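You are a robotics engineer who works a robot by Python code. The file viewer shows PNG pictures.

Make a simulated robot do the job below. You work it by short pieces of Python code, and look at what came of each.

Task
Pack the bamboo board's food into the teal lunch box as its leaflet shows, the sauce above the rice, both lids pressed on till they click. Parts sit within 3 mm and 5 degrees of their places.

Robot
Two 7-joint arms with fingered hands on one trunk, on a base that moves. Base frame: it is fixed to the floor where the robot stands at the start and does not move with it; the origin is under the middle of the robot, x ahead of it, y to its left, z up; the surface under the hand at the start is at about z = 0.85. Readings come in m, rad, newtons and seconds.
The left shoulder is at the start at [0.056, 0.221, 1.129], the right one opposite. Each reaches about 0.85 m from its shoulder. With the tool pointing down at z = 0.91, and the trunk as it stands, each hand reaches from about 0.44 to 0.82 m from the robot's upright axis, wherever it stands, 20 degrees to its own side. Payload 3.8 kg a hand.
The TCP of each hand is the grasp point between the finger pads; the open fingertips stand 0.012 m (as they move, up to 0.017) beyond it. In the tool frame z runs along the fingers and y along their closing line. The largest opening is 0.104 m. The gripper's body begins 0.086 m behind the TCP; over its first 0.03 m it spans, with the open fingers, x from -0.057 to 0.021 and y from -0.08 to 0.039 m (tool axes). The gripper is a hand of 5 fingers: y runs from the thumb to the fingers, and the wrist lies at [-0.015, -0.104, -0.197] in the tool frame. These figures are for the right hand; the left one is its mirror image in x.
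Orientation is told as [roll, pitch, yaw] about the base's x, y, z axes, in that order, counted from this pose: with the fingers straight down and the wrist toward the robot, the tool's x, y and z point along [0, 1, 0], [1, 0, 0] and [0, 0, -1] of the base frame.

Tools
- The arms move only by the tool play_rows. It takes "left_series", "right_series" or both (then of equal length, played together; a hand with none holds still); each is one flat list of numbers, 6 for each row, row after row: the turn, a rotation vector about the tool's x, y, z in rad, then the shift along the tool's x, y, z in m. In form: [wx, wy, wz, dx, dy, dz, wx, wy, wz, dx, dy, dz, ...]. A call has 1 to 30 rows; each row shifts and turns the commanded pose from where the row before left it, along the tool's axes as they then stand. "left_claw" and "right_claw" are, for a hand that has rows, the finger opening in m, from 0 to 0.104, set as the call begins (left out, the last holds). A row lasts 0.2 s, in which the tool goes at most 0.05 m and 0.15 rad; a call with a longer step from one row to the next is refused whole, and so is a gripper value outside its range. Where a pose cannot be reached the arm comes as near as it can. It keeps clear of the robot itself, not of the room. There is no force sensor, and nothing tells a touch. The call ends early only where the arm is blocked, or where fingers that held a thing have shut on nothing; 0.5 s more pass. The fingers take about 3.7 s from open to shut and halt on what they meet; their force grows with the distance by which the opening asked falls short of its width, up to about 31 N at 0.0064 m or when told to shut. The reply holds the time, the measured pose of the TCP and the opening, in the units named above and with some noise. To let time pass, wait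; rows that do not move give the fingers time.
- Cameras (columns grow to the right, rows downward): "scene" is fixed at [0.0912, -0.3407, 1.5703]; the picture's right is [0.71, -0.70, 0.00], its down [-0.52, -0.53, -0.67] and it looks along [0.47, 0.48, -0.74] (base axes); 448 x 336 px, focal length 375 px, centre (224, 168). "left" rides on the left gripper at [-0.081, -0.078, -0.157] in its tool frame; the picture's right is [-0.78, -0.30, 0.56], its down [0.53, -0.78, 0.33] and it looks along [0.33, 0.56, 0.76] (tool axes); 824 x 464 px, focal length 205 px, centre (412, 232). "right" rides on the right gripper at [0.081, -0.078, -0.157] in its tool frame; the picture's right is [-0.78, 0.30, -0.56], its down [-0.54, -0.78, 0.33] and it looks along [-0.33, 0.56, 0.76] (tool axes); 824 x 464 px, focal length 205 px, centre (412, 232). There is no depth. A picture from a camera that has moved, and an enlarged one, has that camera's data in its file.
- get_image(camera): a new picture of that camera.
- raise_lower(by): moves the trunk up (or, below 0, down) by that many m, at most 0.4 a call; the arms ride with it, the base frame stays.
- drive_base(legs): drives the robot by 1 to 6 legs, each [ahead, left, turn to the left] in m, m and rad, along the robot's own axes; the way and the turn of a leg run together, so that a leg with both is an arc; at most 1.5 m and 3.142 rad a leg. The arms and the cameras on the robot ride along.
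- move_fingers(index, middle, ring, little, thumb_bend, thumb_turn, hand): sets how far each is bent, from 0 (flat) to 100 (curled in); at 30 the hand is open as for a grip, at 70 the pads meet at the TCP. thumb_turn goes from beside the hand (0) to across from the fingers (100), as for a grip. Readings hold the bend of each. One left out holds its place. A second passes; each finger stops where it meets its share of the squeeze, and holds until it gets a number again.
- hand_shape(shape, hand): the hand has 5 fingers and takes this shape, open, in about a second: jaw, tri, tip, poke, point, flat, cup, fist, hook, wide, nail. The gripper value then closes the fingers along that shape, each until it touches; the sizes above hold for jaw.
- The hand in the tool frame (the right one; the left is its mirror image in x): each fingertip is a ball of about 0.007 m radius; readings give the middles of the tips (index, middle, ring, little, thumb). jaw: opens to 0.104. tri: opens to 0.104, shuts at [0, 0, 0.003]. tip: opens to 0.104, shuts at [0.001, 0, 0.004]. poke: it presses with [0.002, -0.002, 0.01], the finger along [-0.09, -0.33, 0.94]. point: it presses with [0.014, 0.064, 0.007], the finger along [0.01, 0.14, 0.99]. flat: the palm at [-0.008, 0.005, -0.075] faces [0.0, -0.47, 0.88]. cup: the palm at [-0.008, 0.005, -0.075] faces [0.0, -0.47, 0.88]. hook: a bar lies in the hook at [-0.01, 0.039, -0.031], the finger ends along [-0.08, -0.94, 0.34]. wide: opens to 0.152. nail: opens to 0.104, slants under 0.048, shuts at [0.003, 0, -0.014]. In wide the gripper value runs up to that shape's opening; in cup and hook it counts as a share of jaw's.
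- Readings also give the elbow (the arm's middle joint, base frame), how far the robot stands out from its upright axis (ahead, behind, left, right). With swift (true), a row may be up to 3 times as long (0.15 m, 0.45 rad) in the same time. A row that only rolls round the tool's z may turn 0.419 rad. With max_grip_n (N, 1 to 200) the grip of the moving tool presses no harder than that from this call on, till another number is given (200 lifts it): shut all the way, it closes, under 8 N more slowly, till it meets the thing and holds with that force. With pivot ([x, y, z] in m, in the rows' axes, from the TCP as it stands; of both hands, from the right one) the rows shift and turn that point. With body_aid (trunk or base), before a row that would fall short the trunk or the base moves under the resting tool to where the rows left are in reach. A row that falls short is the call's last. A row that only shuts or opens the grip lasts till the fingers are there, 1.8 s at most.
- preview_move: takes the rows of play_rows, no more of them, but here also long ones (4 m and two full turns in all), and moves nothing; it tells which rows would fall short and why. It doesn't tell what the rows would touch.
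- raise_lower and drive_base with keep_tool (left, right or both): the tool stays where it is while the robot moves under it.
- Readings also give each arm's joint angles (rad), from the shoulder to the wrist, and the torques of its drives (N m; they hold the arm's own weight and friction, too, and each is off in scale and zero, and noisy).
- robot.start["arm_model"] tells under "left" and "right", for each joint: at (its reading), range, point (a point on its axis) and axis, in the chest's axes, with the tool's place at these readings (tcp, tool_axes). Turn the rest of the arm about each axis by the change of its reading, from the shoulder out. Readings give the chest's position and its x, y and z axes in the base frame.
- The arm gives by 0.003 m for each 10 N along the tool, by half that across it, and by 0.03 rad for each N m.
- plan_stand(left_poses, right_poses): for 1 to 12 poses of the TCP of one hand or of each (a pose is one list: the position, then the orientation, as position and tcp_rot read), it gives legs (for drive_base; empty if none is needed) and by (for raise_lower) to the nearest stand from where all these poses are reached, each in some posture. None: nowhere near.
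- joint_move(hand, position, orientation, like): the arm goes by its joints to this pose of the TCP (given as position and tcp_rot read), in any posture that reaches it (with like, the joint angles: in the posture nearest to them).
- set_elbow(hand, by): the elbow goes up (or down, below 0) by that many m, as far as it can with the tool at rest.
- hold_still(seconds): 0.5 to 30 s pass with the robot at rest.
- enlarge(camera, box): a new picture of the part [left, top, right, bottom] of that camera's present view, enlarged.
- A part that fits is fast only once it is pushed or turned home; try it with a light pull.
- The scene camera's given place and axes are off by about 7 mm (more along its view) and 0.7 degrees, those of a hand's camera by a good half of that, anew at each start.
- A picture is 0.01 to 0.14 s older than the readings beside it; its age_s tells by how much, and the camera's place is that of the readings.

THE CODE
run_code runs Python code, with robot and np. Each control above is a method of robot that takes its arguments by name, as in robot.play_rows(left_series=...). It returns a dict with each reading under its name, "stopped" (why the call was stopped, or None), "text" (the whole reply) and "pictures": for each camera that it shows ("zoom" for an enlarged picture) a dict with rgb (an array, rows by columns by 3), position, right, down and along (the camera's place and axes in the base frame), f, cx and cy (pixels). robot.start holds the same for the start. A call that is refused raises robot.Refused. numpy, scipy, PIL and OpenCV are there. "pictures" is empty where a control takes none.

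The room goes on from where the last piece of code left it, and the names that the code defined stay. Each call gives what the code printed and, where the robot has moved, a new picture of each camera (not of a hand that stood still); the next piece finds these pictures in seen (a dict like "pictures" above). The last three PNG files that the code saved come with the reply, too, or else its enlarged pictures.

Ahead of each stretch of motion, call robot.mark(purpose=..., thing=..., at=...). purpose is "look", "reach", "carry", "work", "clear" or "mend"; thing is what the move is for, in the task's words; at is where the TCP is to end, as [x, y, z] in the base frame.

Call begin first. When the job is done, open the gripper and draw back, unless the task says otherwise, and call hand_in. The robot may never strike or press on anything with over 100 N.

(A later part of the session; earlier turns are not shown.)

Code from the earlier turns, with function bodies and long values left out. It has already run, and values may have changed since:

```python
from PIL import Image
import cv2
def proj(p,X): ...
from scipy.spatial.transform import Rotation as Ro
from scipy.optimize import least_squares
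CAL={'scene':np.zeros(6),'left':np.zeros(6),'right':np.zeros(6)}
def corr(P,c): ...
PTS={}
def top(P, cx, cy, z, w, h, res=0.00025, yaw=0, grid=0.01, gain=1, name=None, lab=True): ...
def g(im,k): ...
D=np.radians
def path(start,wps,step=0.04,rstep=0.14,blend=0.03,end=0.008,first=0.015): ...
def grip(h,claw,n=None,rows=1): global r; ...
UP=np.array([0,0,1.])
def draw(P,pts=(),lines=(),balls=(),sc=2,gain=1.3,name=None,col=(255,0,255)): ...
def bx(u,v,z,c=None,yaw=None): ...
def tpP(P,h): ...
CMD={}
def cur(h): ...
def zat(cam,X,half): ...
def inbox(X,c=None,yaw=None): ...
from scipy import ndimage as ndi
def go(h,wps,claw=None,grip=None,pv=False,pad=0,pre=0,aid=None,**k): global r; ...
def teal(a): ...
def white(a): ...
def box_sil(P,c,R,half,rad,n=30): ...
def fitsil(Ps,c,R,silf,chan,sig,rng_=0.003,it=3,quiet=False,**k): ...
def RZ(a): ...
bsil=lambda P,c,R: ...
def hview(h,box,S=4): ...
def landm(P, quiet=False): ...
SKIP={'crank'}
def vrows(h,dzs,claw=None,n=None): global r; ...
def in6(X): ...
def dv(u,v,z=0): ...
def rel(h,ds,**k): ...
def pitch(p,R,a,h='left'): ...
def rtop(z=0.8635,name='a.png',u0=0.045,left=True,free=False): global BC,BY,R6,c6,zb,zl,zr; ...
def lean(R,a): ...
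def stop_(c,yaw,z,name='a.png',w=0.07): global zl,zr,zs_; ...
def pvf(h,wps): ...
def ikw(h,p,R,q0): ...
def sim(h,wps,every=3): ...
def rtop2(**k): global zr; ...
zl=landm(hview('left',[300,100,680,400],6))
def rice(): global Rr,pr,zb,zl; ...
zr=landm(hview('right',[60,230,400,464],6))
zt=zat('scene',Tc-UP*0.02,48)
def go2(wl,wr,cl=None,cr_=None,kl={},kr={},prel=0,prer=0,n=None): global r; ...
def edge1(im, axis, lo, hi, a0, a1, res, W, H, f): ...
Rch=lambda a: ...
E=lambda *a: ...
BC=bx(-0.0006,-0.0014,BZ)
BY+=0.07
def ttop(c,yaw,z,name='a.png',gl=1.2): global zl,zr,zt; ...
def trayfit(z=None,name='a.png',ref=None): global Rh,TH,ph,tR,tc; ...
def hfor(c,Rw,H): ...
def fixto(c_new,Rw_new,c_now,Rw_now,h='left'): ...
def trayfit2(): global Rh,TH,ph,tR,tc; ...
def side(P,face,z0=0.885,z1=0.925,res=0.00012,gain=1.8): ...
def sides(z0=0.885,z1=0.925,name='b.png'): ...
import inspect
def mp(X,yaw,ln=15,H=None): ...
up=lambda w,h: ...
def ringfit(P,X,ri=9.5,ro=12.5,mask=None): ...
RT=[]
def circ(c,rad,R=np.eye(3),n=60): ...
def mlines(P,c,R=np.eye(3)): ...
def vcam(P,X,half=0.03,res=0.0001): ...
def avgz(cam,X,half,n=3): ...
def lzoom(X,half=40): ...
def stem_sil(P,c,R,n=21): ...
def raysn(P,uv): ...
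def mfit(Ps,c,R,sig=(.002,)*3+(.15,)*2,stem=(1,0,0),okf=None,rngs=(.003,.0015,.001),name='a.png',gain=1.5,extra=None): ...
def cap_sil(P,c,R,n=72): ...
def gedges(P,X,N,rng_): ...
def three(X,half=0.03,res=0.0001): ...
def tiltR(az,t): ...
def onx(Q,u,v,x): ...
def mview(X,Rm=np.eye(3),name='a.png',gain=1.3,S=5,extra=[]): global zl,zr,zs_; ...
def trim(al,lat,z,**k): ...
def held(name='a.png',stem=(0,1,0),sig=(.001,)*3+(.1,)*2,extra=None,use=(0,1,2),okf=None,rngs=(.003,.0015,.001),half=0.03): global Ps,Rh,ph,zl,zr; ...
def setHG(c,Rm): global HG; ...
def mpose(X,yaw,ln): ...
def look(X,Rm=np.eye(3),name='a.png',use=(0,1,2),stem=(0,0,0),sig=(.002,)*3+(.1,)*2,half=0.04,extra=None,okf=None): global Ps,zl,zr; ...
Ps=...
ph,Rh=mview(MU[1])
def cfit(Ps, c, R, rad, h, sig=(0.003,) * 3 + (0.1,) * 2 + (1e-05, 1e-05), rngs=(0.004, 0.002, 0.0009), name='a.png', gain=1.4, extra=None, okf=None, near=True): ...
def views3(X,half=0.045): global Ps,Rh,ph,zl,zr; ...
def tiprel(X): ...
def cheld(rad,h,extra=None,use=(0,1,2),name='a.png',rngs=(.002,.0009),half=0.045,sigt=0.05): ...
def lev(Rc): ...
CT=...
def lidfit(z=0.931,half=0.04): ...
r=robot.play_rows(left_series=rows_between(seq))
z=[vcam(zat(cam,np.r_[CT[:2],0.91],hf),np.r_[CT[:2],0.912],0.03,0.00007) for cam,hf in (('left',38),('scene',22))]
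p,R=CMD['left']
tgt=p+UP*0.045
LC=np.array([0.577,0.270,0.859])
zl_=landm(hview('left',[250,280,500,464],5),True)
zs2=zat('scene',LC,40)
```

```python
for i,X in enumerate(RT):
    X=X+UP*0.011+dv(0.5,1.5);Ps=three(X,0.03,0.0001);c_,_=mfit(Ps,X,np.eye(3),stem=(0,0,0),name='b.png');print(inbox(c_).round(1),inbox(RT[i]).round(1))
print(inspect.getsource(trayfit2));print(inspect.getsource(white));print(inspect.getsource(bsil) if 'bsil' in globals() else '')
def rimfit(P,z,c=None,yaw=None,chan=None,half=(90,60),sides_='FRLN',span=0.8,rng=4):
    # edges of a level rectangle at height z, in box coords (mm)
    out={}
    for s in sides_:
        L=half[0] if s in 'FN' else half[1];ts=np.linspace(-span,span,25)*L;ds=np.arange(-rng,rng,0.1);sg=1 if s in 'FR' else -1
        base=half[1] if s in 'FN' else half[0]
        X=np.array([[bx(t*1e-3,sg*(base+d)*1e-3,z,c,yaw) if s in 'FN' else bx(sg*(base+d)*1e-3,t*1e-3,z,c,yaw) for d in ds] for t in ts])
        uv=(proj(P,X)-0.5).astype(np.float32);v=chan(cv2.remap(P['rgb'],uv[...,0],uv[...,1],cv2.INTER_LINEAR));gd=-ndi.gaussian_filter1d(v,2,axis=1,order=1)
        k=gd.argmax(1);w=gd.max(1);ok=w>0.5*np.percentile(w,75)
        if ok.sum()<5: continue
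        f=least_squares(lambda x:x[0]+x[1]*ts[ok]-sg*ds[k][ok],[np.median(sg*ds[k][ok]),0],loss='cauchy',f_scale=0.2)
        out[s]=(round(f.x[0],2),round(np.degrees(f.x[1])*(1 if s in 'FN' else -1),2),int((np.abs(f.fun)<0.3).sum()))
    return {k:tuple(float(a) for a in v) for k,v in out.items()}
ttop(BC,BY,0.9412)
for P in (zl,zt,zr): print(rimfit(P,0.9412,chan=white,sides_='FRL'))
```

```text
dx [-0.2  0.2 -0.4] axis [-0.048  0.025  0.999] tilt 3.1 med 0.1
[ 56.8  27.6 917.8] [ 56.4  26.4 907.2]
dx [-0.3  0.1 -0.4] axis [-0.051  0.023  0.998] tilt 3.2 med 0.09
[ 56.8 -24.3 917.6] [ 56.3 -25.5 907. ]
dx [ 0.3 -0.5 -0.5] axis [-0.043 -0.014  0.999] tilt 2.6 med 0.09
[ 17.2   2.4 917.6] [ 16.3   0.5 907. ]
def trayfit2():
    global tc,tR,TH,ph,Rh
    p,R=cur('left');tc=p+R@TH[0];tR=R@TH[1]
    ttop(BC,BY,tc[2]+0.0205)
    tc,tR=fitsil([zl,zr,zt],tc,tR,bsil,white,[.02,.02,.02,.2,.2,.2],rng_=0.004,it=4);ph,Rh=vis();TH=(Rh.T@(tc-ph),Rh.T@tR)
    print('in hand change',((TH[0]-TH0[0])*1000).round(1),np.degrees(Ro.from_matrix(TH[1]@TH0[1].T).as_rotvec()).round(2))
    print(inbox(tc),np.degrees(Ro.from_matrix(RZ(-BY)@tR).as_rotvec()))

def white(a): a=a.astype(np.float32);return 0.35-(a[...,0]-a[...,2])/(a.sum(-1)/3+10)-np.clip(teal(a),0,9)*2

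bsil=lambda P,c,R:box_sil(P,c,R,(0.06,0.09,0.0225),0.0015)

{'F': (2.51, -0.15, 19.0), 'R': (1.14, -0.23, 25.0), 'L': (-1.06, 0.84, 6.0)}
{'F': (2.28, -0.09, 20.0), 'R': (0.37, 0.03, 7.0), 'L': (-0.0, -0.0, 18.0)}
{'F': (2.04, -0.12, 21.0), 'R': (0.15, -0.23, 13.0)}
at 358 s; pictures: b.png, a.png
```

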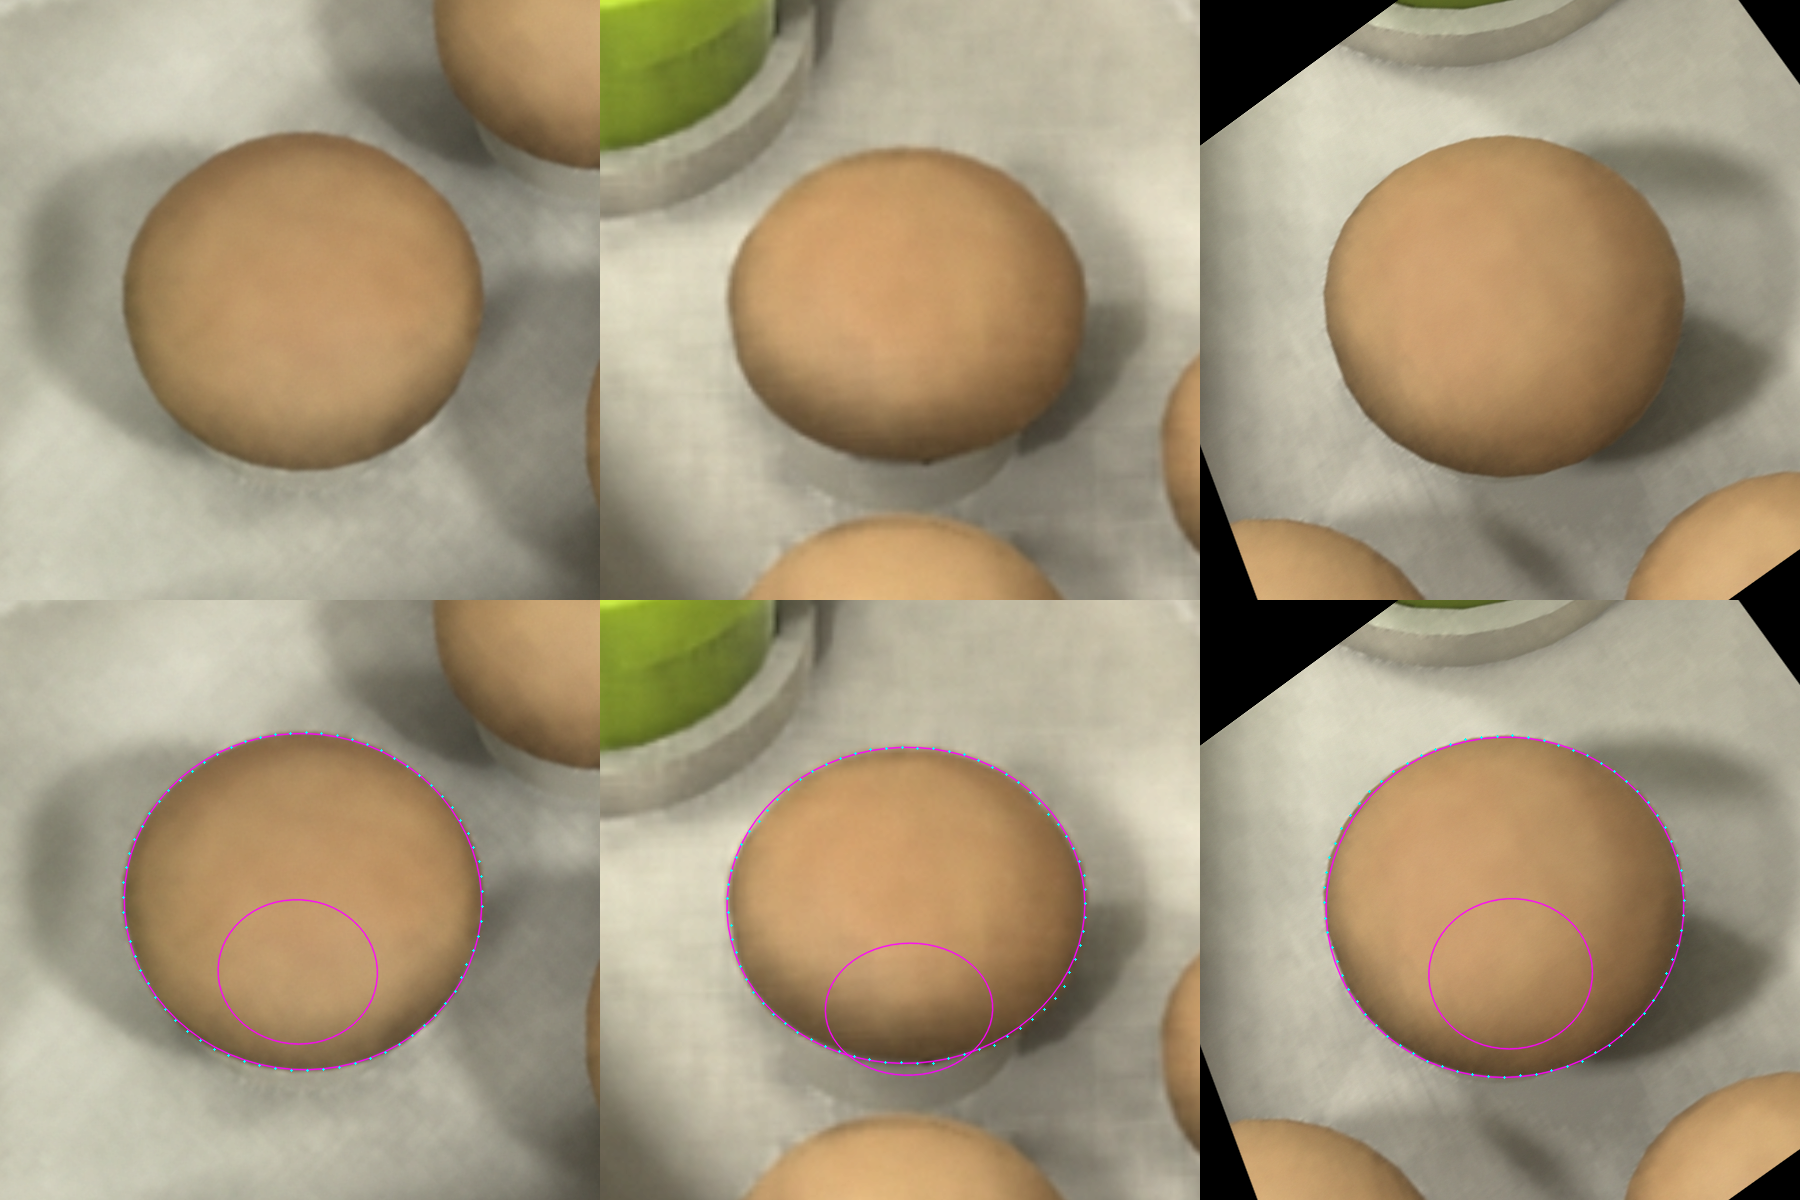

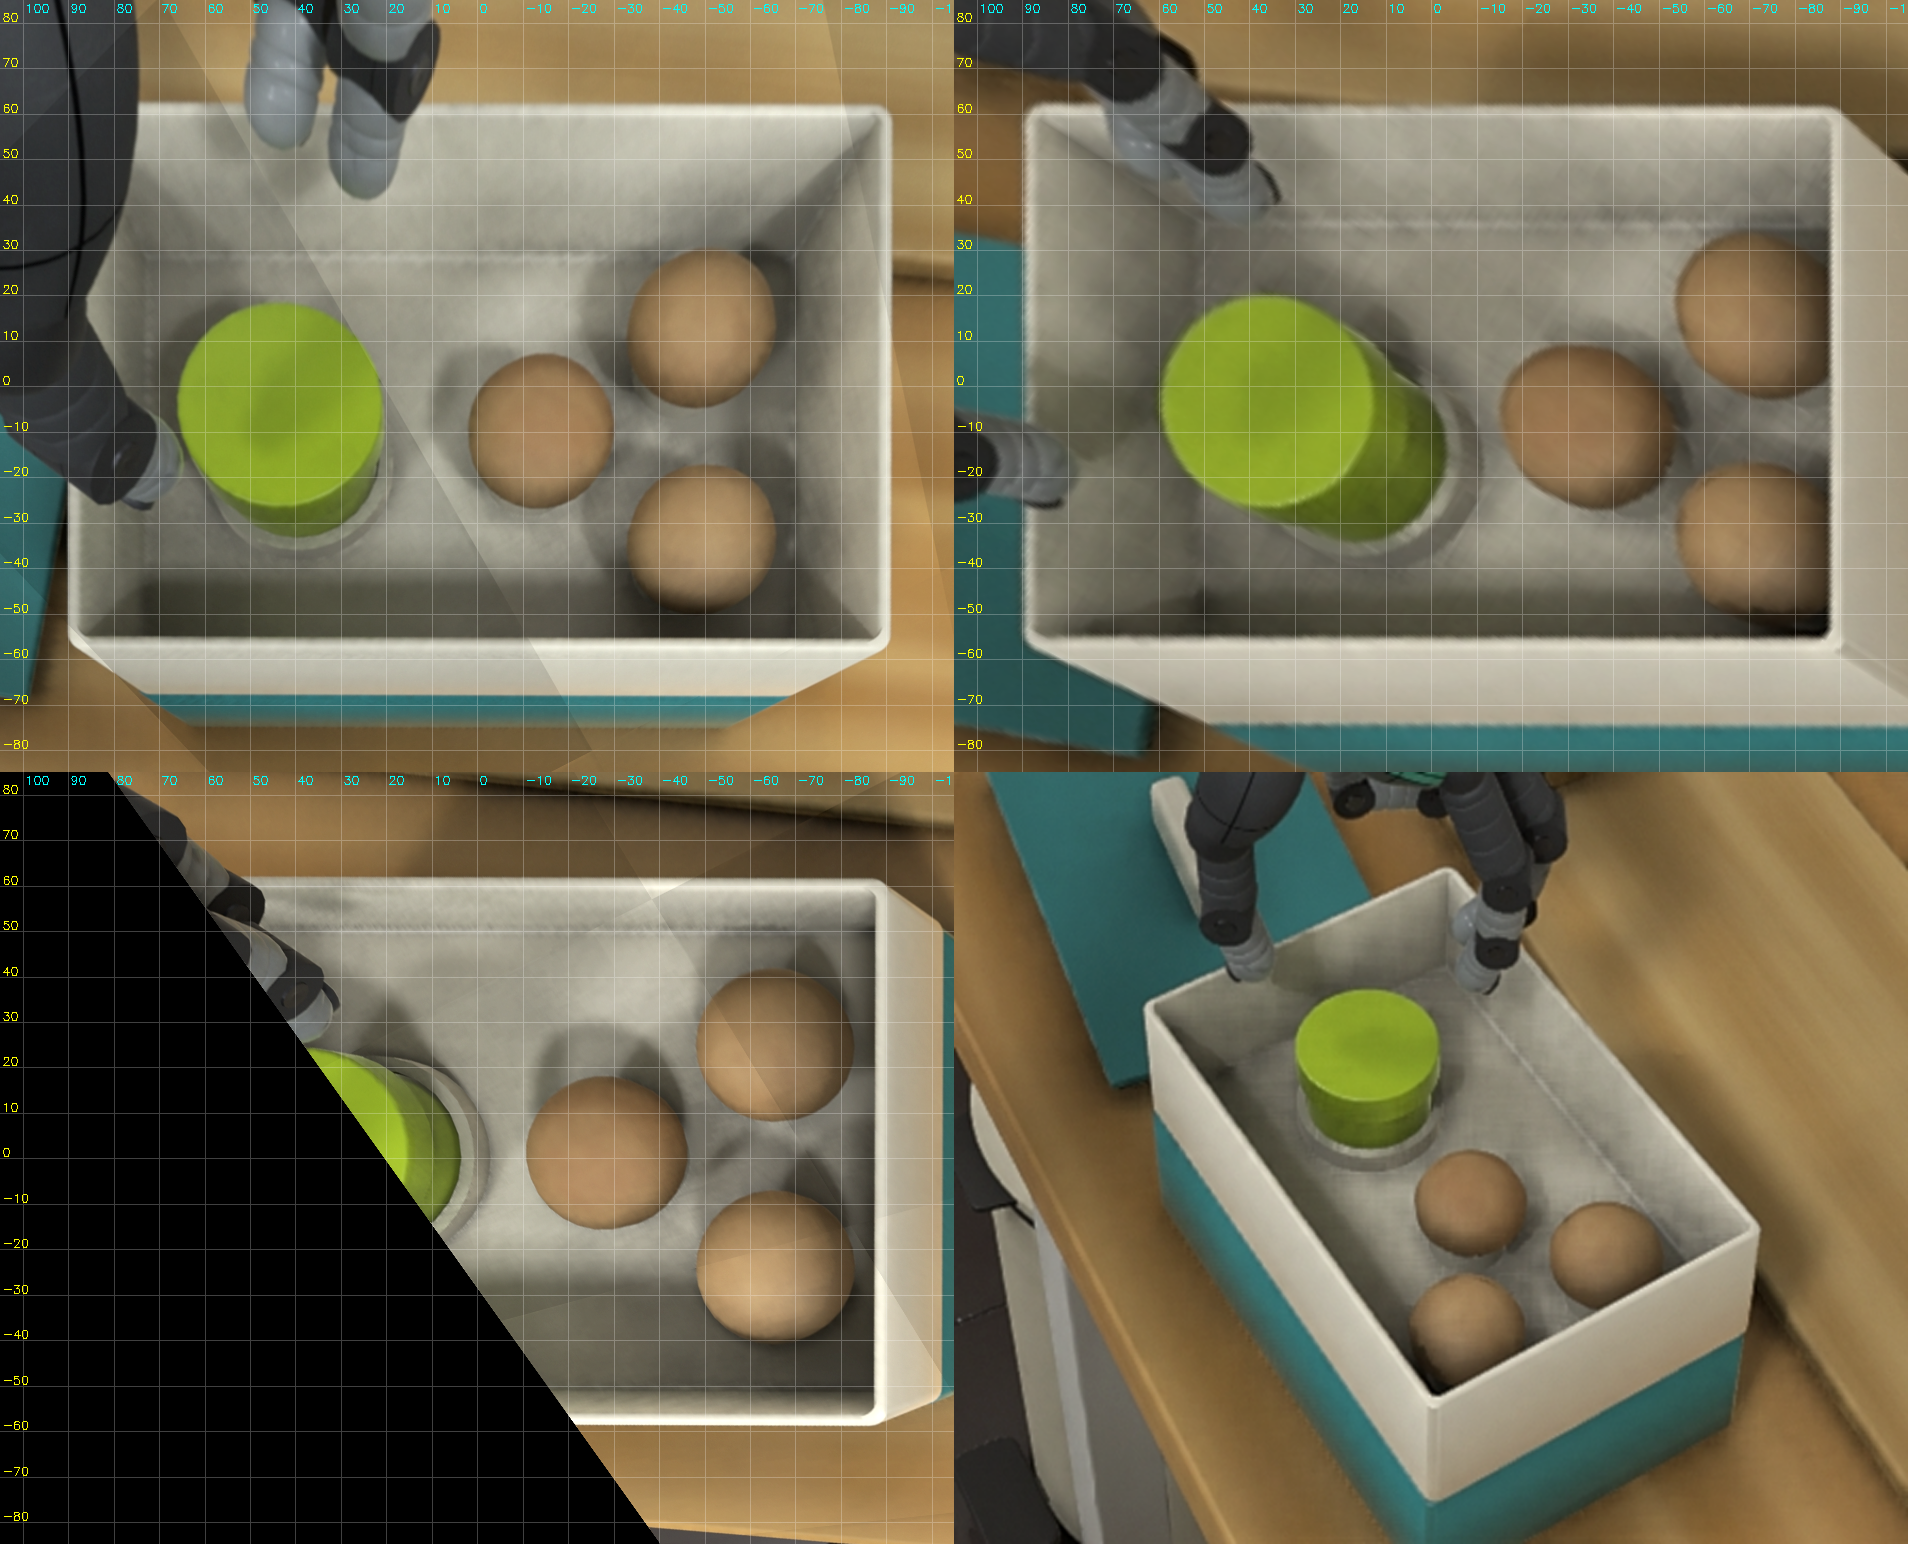

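```python
TC=bx(0.0004,0.0019,0.9413);TYW=BY-0.2
LC=np.mean([PTS[k] for k in ('lFL','lFR','lNL','lNR')],0);LYW=-23.9
a=mp(LC+UP*0.0082,LYW,0,H=np.array([0,-0.0005,0.0035]))
robot.mark(purpose="reach",thing="lunch box lid",at=[float(x) for x in a[0]])
go('left',[(np.r_[a[0][:2],0.972]+np.array([-0.006,-0.018,0]),a[1]),up(a,0.010)],claw=0.028,blend=0.04,end=0.005)
views3(LC+UP*0.008,0.05);tiprel(LC)
Image.fromarray(np.hstack([g(P['rgb'],1.4) for P in Ps[:2]])).save('a.png')
```

```text
t 360.8 stop None left [0.5788 0.2692 0.8813] [  0.17   0.   -24.18] w 0.0283 bend [59.0, 59.0, 95.0, 96.0, 58.0, 100.0]
  q [1.986, 1.497, -2.004, 2.246, 0.97, -0.969, 0.911] tq [8.01, -1.57, 9.09, 1.12, -0.55, 0.35, 0.06] chest [0.0514, 0.1695, 1.1376]
  tips [[-0.0094, 0.0211, 0.0035], [0.0093, 0.021, 0.004], [0.0256, -0.0074, -0.055], [0.0358, -0.0086, -0.0624], [-0.0002, -0.0225, 0.0028]]
  rows 12 err mm [ 2.6 -0.1  0.7] [ 0.17 -0.   -0.26]
landmarks 5 [ 0.22  0.28 -0.27  0.32 -0.02 -0.48]
vis-cmd [ 2.1 -0.4  0.9] [ 0.15  0.   -0.26]
[array([23.7, -8.9, 19. ]), array([23.6,  9.8, 18.6]), array([-19.9,   0.3,  19.8])]
at 361 s; pictures: scene, left, a.png
```

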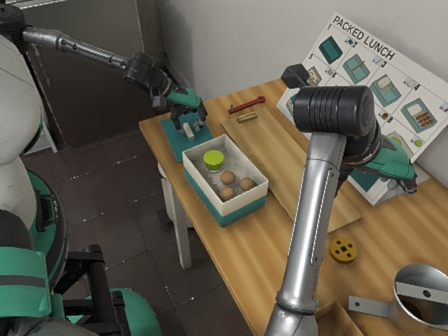

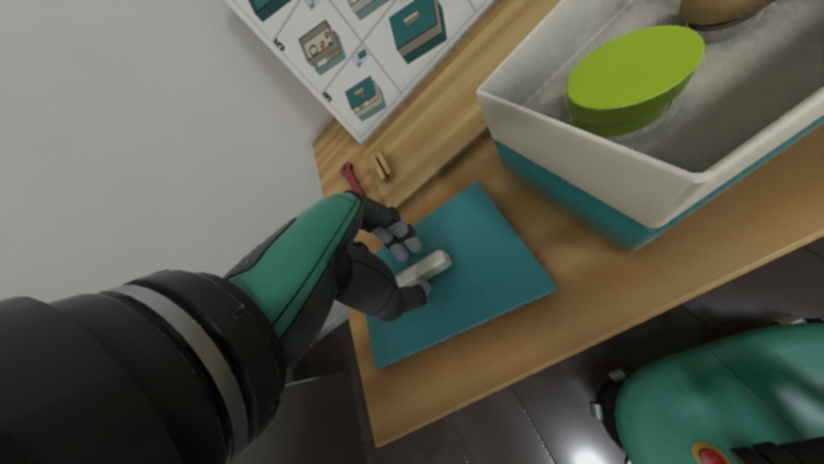

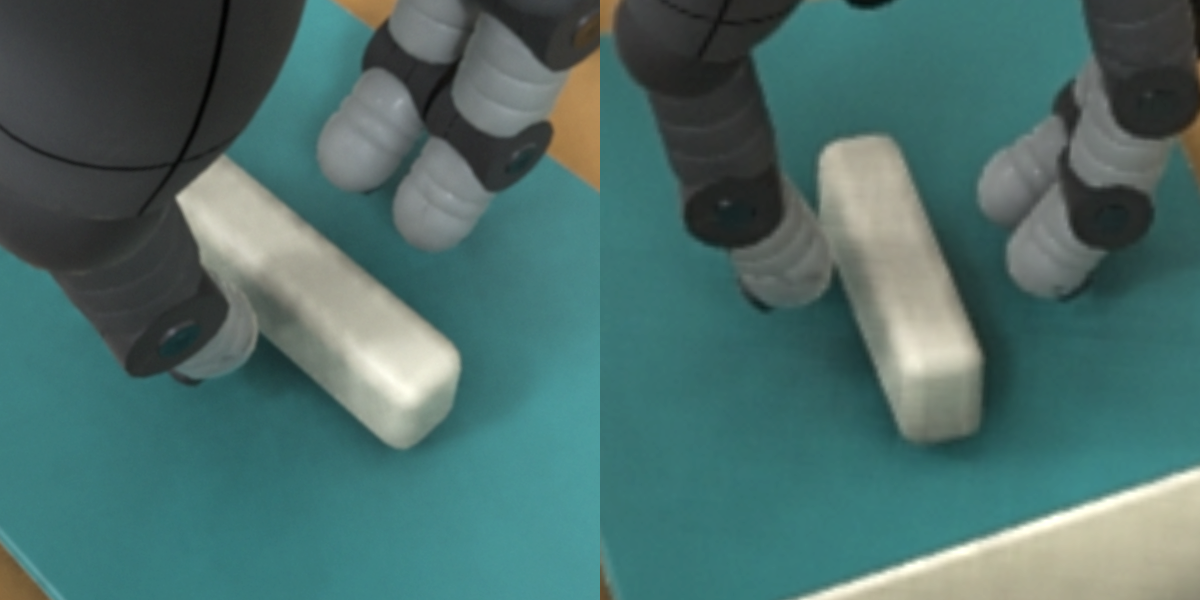

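```python
SKIP|={'lFL','lNL','lNR','lFR'}
trim(-2.0,-0.2,-10.2)
grip('left',0.004,15)
views3(LC+UP*0.008,0.05);tiprel(LC)
Image.fromarray(np.hstack([g(P['rgb'],1.4) for P in Ps[:2]])).save('b.png')
lsil=lambda P,c,R:box_sil(P,c,R,(0.06,0.09,0.0015),0.0003)
def lfit(c0,R0,rng=0.003,right=False):
    global zl,zr,zt,ph,Rh
    zl=landm(hview('left',[100,0,760,464],4));zt=zat('scene',c0,50);V=[zl,zt]
    if right: zr=landm(hview('right',[0,100,450,464],5),True);V.append(zr)
    ph,Rh=tpP(corr(zl,-CAL['left']),'left');print('vis-cmd',((ph-CMD['left'][0])*1000).round(1))
    c,R=fitsil(V,c0,R0,lsil,teal,[.01,.01,.01,.1,.1,.1],rng_=rng,it=4)
    ed=[[c+R@np.array([0.06*a_,0.09*b_,s_*0.0015]) for a_,b_ in ((1,1),(1,-1),(-1,-1),(-1,1),(1,1))] for s_ in (1,-1)]
    Image.fromarray(np.hstack([draw(vcam(P,c,0.128,0.0004),lines=ed,sc=1,gain=1.4) for P in V])).save('a.png')
    print('lid',inbox(c).round(1),'rot',np.degrees(Ro.from_matrix(RZ(-TYW)@R).as_rotvec()).round(2),'in hand',(Rh.T@(c-ph)*1000).round(1));return c,R
lc,lR=lfit(LC-UP*0.0015,RZ(LYW))
```

```text
t 361.9 stop None left [0.576  0.269  0.8718] [  0.17   0.   -24.18] w 0.0284 bend [59.0, 59.0, 95.0, 96.0, 58.0, 100.0]
  q [1.965, 1.497, -2.014, 2.25, 0.937, -0.951, 0.932] tq [7.19, -2.32, 8.42, 1.67, -0.52, 0.3, 0.09] chest [0.0513, 0.1695, 1.1376]
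  tips [[-0.0094, 0.0211, 0.0035], [0.0093, 0.021, 0.004], [0.0256, -0.0074, -0.055], [0.0358, -0.0086, -0.0624], [-0.0002, -0.0225, 0.0028]]
  rows 3 err mm [ 1.3 -1.2  1.2] [ 0.1  -0.06 -0.31]
t 363.7 stop None left [0.5761 0.2689 0.8713] [  0.17   0.   -24.18] w 0.0102 bend [68.0, 68.0, 99.0, 100.0, 64.0, 100.0]
  q [1.963, 1.497, -2.016, 2.25, 0.937, -0.949, 0.932] tq [8.22, -1.78, 9.01, 1.62, -0.5, 0.17, 0.0] chest [0.0514, 0.1695, 1.1376]
  tips [[-0.0085, 0.0099, 0.004], [0.0094, 0.0102, 0.0037], [0.0241, -0.0066, -0.0606], [0.0357, -0.0077, -0.0672], [-0.0002, -0.0139, 0.0027]]
landmarks 4 [-0.3  -0.51 -0.49 -0.26  0.13  0.02]
vis-cmd [ 1.4 -0.9  0.8] [ 0.1  -0.06 -0.28]
[array([10.1, -8.9,  8.3]), array([10.4,  9. ,  8.7]), array([-13.7,  -0.6,   9.6])]
landmarks 4 [-0.32 -0.51 -0.52 -0.27  0.14  0.02]
vis-cmd [ 1.4 -0.9  0.8]
sil n [121, 55] dx [-1.83  0.32  0.46] [-0.06  0.13  0.17] res mean/med 0.01 0.08
lid [-215.    22.3  858.1] rot [ -0.09   0.1  -10.2 ] in hand [-0.1 -2.  13.4]
at 364 s; pictures: scene, left, b.png, a.png
```

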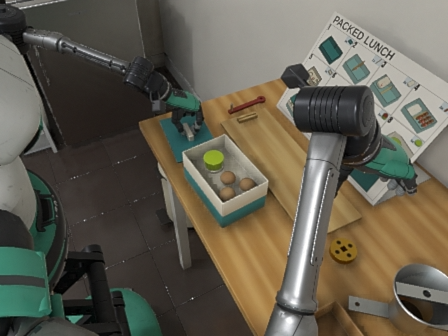

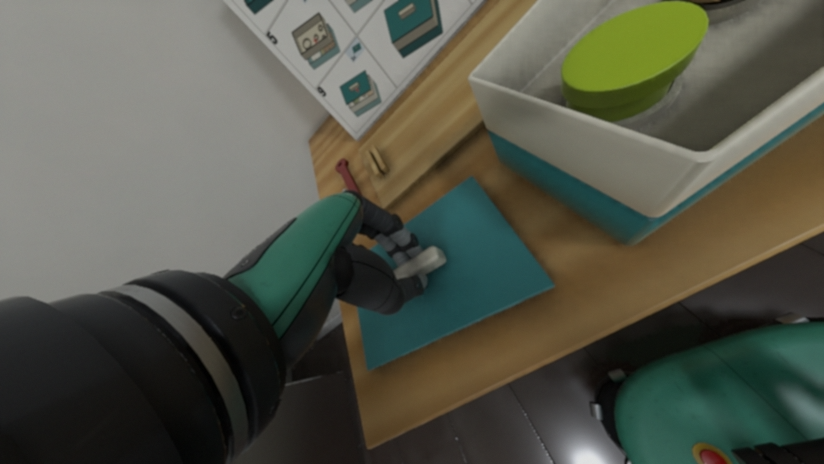

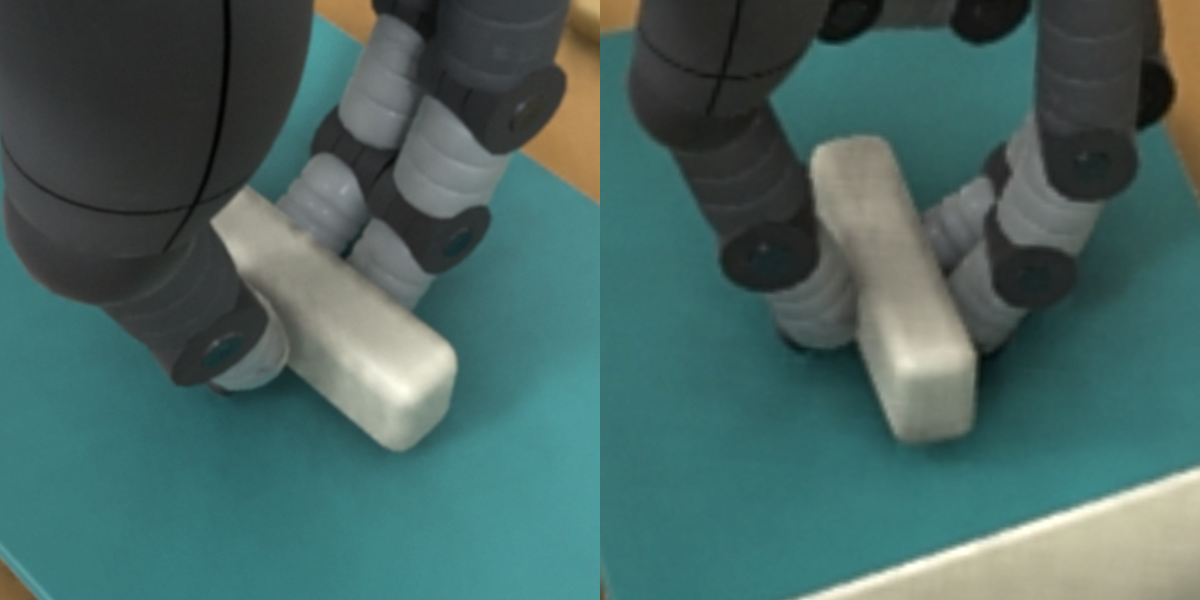

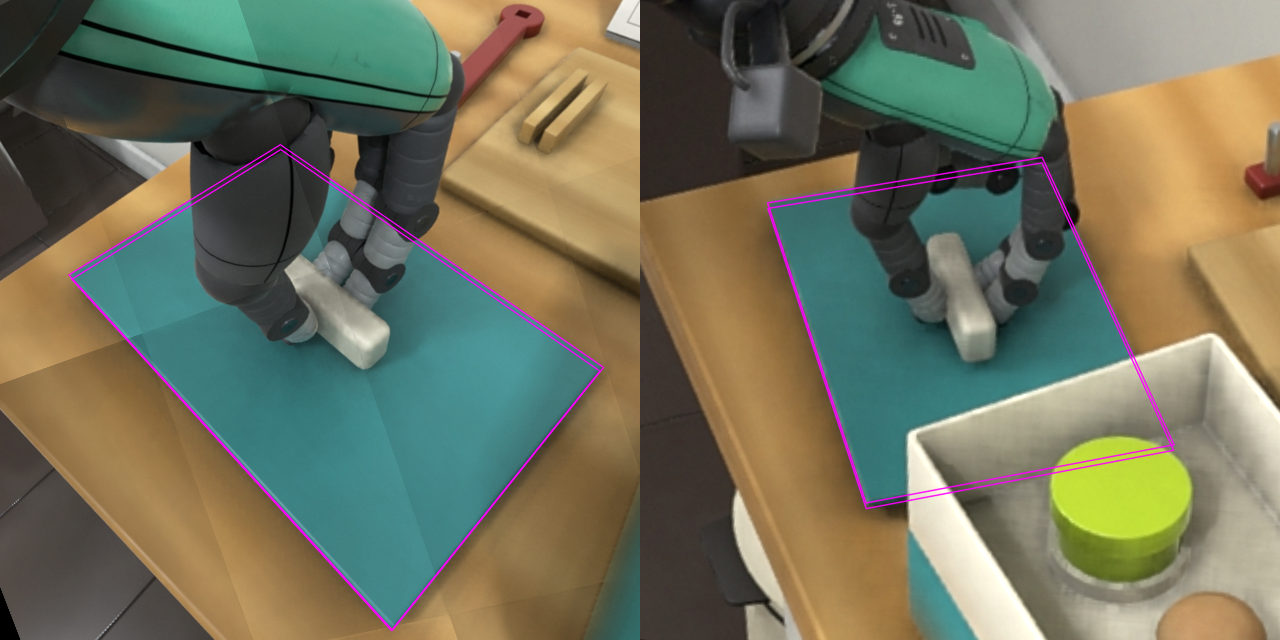

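```python
LH=(Rh.T@(lc-ph),Rh.T@lR)
b=hfor(TC+UP*0.0015,RZ(TYW),LH)
robot.mark(purpose="carry",thing="lunch box lid",at=[float(x) for x in b[0]])
go('left',[up(CMD['left'],0.03)],first=0.005,end=0.015)
def lheld(rng=0.004,right=False):
    global lc,lR,LH
    p,R=cur('left');lc,lR=lfit(p+R@LH[0],R@LH[1],rng,right);LH=(Rh.T@(lc-ph),Rh.T@lR)
lheld(0.006)
```

```text
t 364.9 stop None left [0.5771 0.2691 0.9025] [  0.17   0.   -24.18] w 0.0101 bend [68.0, 68.0, 100.0, 100.0, 64.0, 100.0]
  q [2.002, 1.513, -1.955, 2.264, 1.026, -1.014, 0.878] tq [8.78, -2.02, 9.16, 1.91, -0.46, 0.27, 0.07] chest [0.0514, 0.1695, 1.1376]
  tips [[-0.0085, 0.0099, 0.004], [0.0094, 0.0102, 0.0037], [0.0243, -0.0047, -0.0667], [0.0371, -0.0057, -0.0712], [-0.0002, -0.0139, 0.0027]]
  rows 4 err mm [ 2.7 -0.9  1.2] [ 0.06 -0.05 -0.33]
landmarks 5 [-1.27  0.11 -0.1   0.02  0.35  0.25]
vis-cmd [ 2.5 -0.4  0.8]
sil n [110, 64] dx [-0.37  0.48 -0.45] [ 0.87 -0.05  0.91] res mean/med 0.01 0.12
lid [-215.6   23.1  888. ] rot [ 0.72  0.33 -9.35] in hand [-0.1 -2.1 13.5]
at 365 s; pictures: scene, left, a.png
```

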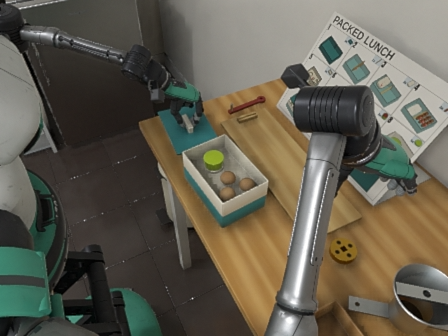

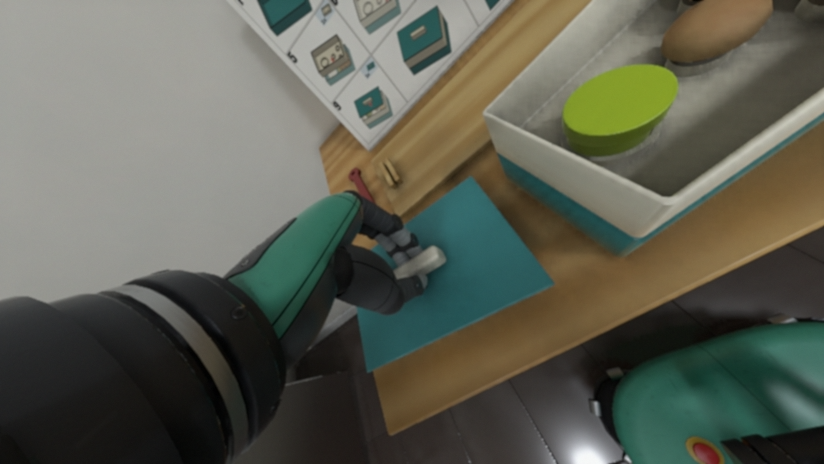

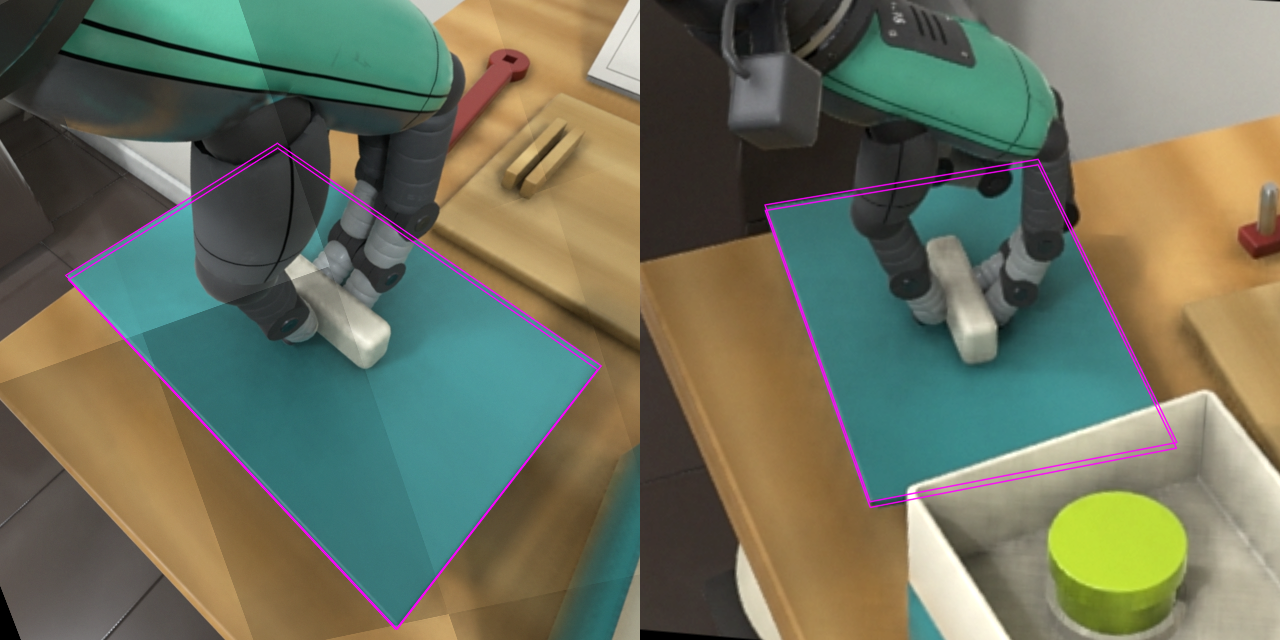

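```python
b=hfor(TC+UP*0.0015,RZ(TYW),LH)
print(b[0],Ro.from_matrix(b[1]@CMD['left'][1].T).as_rotvec()*57.3)
p,R=CMD['left']
robot.mark(purpose="carry",thing="lunch box lid",at=[float(x) for x in b[0]])
W=[(np.r_[p[:2],b[0][2]+0.032],R),up(b,0.032),up(b,0.0105)]
go('left',W,pv=True,first=0.012,end=0.006)
seq=path(CMD['left'],W,first=0.012,end=0.006)
for p_,R_ in seq: print(inbox(p_+R_@LH[0]).round(1))
```

```text
[0.5066 0.0647 0.9563] [-0.6729 -0.1477  9.0568]
13 every row is in reach
left fingertips at the last pose, as now bent (base frame): [[0.515, 0.054, 0.963], [0.519, 0.071, 0.963], [0.508, 0.091, 1.032], [0.511, 0.103, 1.037], [0.494, 0.068, 0.965]]
[-215.4   20.5  887.1]
[-215.4   20.5  898. ]
[-215.4   20.5  918.1]
[-215.3   20.5  947.7]
[-193.2   18.6  974.2]
[-153.8   15.2  974.8]
[-116.    11.9  974.8]
[-82.9   9.1 974.8]
[-54.4   6.6 974.8]
[-30.6   4.6 974.8]
[-11.5   2.9 974.8]
[  0.1   1.9 968.4]
[  0.4   1.9 958.6]
[  0.4   1.9 953.3]
at 365 s; pictures: scene
```

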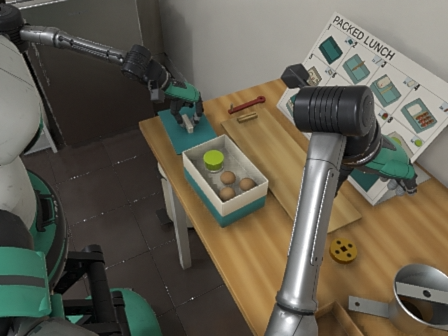

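```python
go('left',W,first=0.012,end=0.006)
lheld(0.004,True)
print(r['left_joint torques'])
sides(0.925,0.965)
```

```text
t 367.8 stop None left [0.5087 0.0646 0.9674] [ -0.74  -0.34 -15.24] w 0.0101 bend [68.0, 68.0, 100.0, 100.0, 64.0, 100.0]
  q [2.08, 0.73, -1.808, 2.157, 1.126, -1.408, 1.613] tq [12.55, -0.55, 9.34, -0.75, -0.87, -0.13, 0.08] chest [0.0531, 0.1691, 1.136]
  tips [[-0.0085, 0.0099, 0.004], [0.0094, 0.0102, 0.0037], [0.0243, -0.0047, -0.0667], [0.0371, -0.0057, -0.0712], [-0.0002, -0.0139, 0.0027]]
  rows 13 err mm [ 1.8 -0.5  0.3] [-0.14  0.02 -0.33]
landmarks 18 [ 0.52 -0.37 -0.47 -0.21  0.   -0.85]
vis-cmd [ 1.4 -0.5  1.1]
sil n [79, 57, 64] dx [-0.38  0.07  0.53] [-0.3  -0.13  0.03] res mean/med -0.01 0.11
lid [  0.5   3.3 954.1] rot [-0.4  -0.21 -0.3 ] in hand [-0.  -2.2 13.7]
[12.55, -0.55, 9.34, -0.75, -0.87, -0.13, 0.08]
at 368 s; pictures: scene, left, a.png, b.png
```

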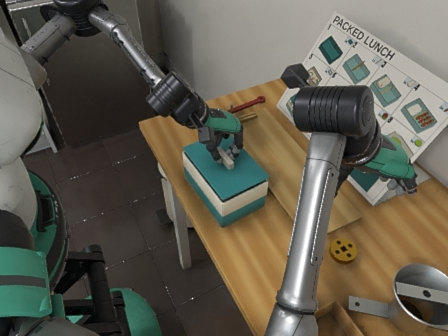

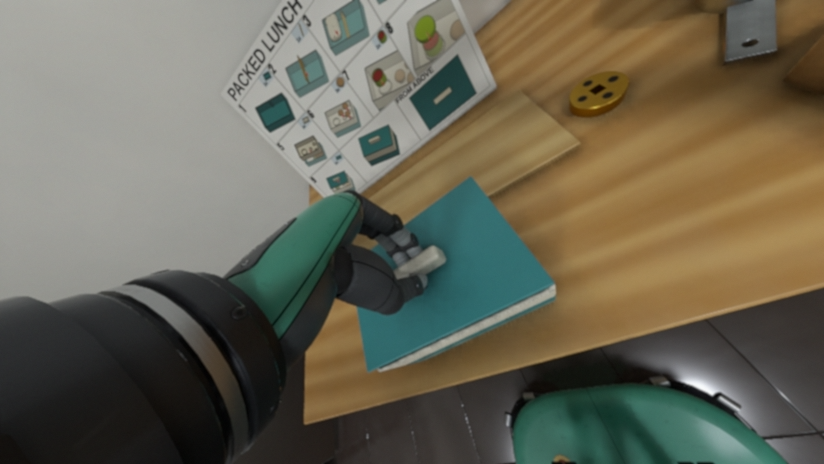

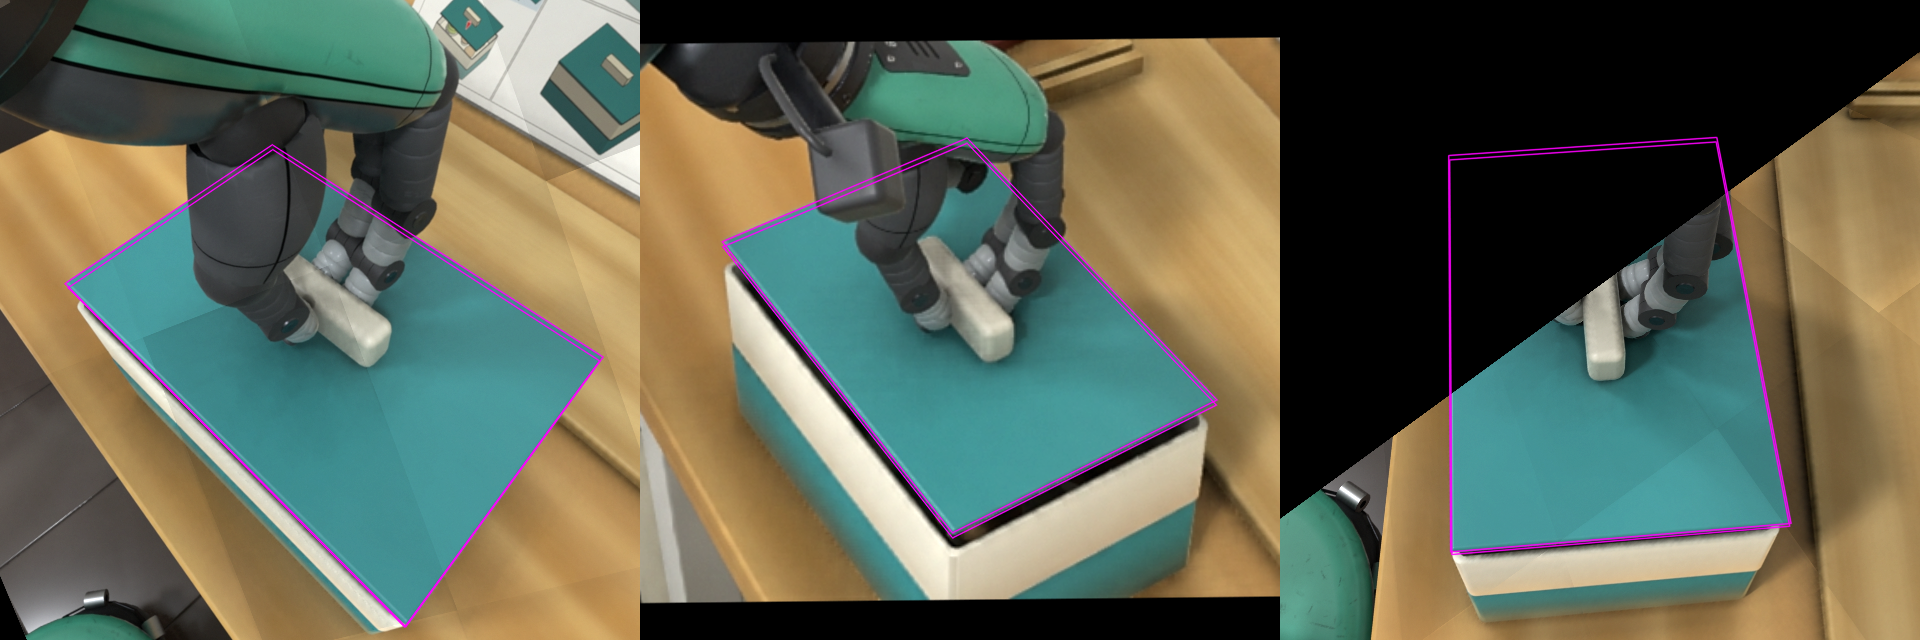

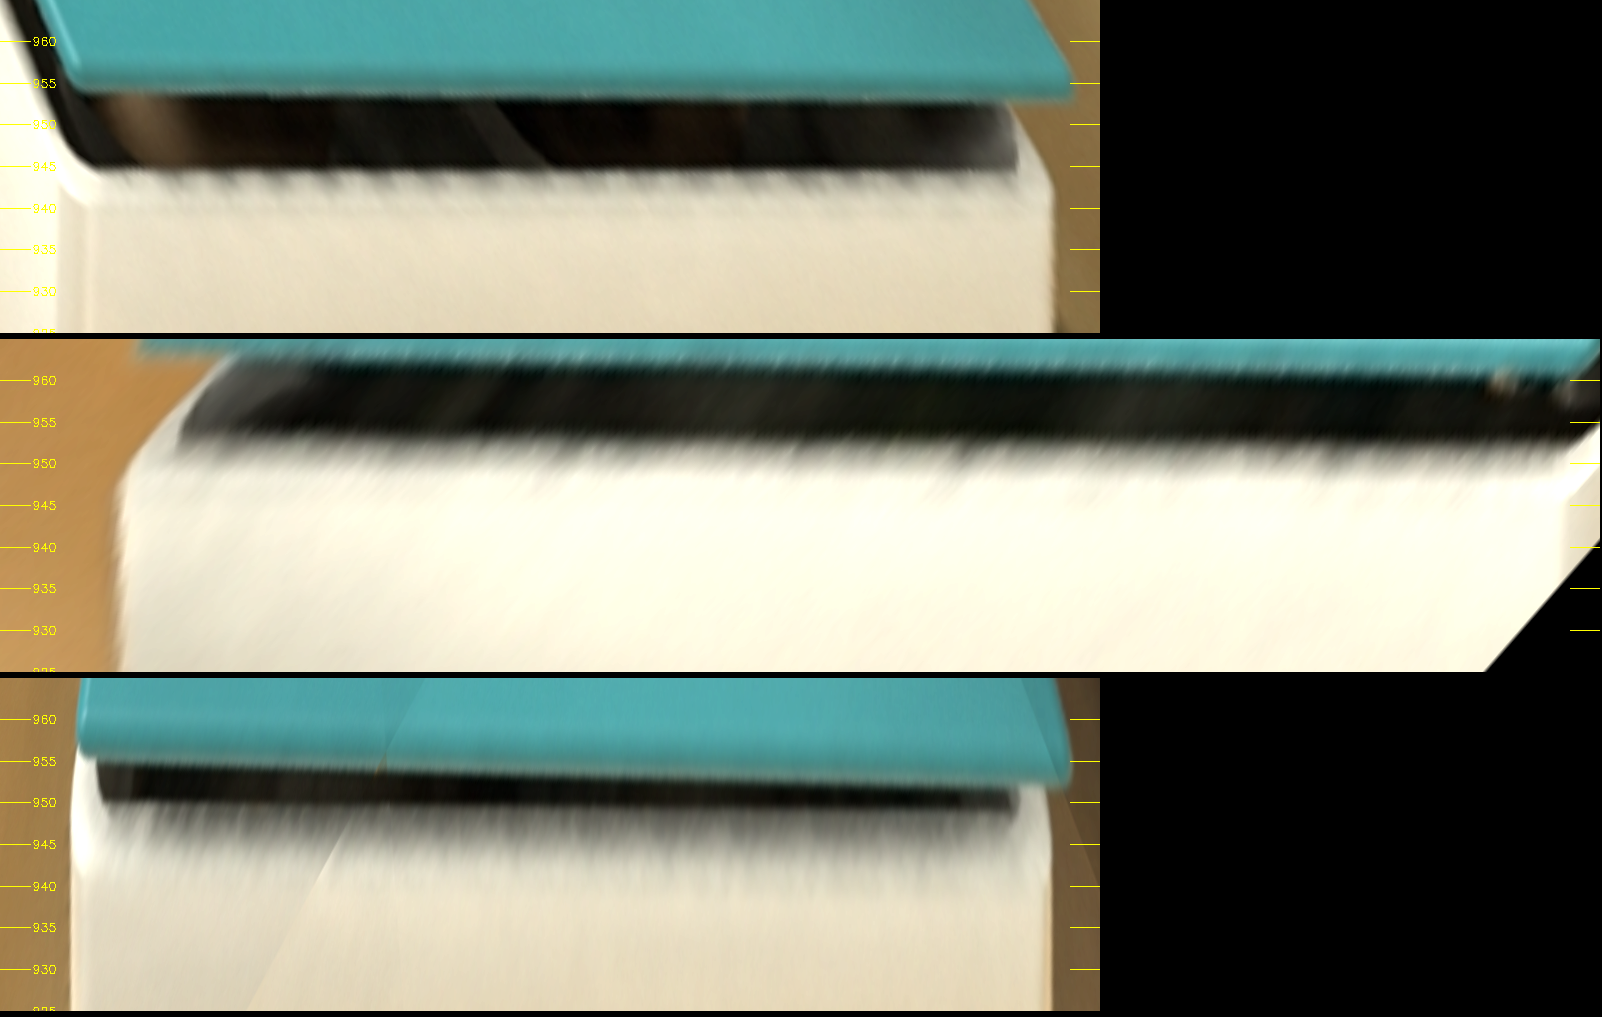

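```python
t=fixto(np.r_[TC[:2],0.9495]+dv(0,-0.4,0),RZ(TYW),lc,lR)
go('left',[t],first=0.003,end=0.003)
lheld(0.003,True)
sides(0.925,0.965)
```

```text
t 368.6 stop None left [0.5056 0.0651 0.9618] [ -0.06  -0.34 -14.67] w 0.0101 bend [68.0, 68.0, 100.0, 100.0, 64.0, 100.0]
  q [2.073, 0.719, -1.815, 2.159, 1.121, -1.422, 1.627] tq [12.7, -1.0, 9.01, -0.7, -0.93, -0.22, 0.13] chest [0.0532, 0.1688, 1.136]
  tips [[-0.0085, 0.0099, 0.004], [0.0094, 0.0102, 0.0037], [0.0243, -0.0047, -0.0667], [0.0371, -0.0057, -0.0712], [-0.0002, -0.0139, 0.0027]]
  rows 2 err mm [ 0.9 -0.2 -0.3] [ 0.1  -0.23 -0.17]
landmarks 17 [-0.16  0.61 -0.   -0.39 -0.31 -0.25]
vis-cmd [ 1.1 -0.3  0.2]
sil n [79, 40, 55] dx [ 0.39 -0.09  0.62] [-0.21  0.63 -0.02] res mean/med 0.03 0.09
lid [  0.2   1.4 948.8] rot [-0.05  0.42  0.14] in hand [ 0.  -2.  13.5]
at 369 s; pictures: scene, left, a.png, b.png
```

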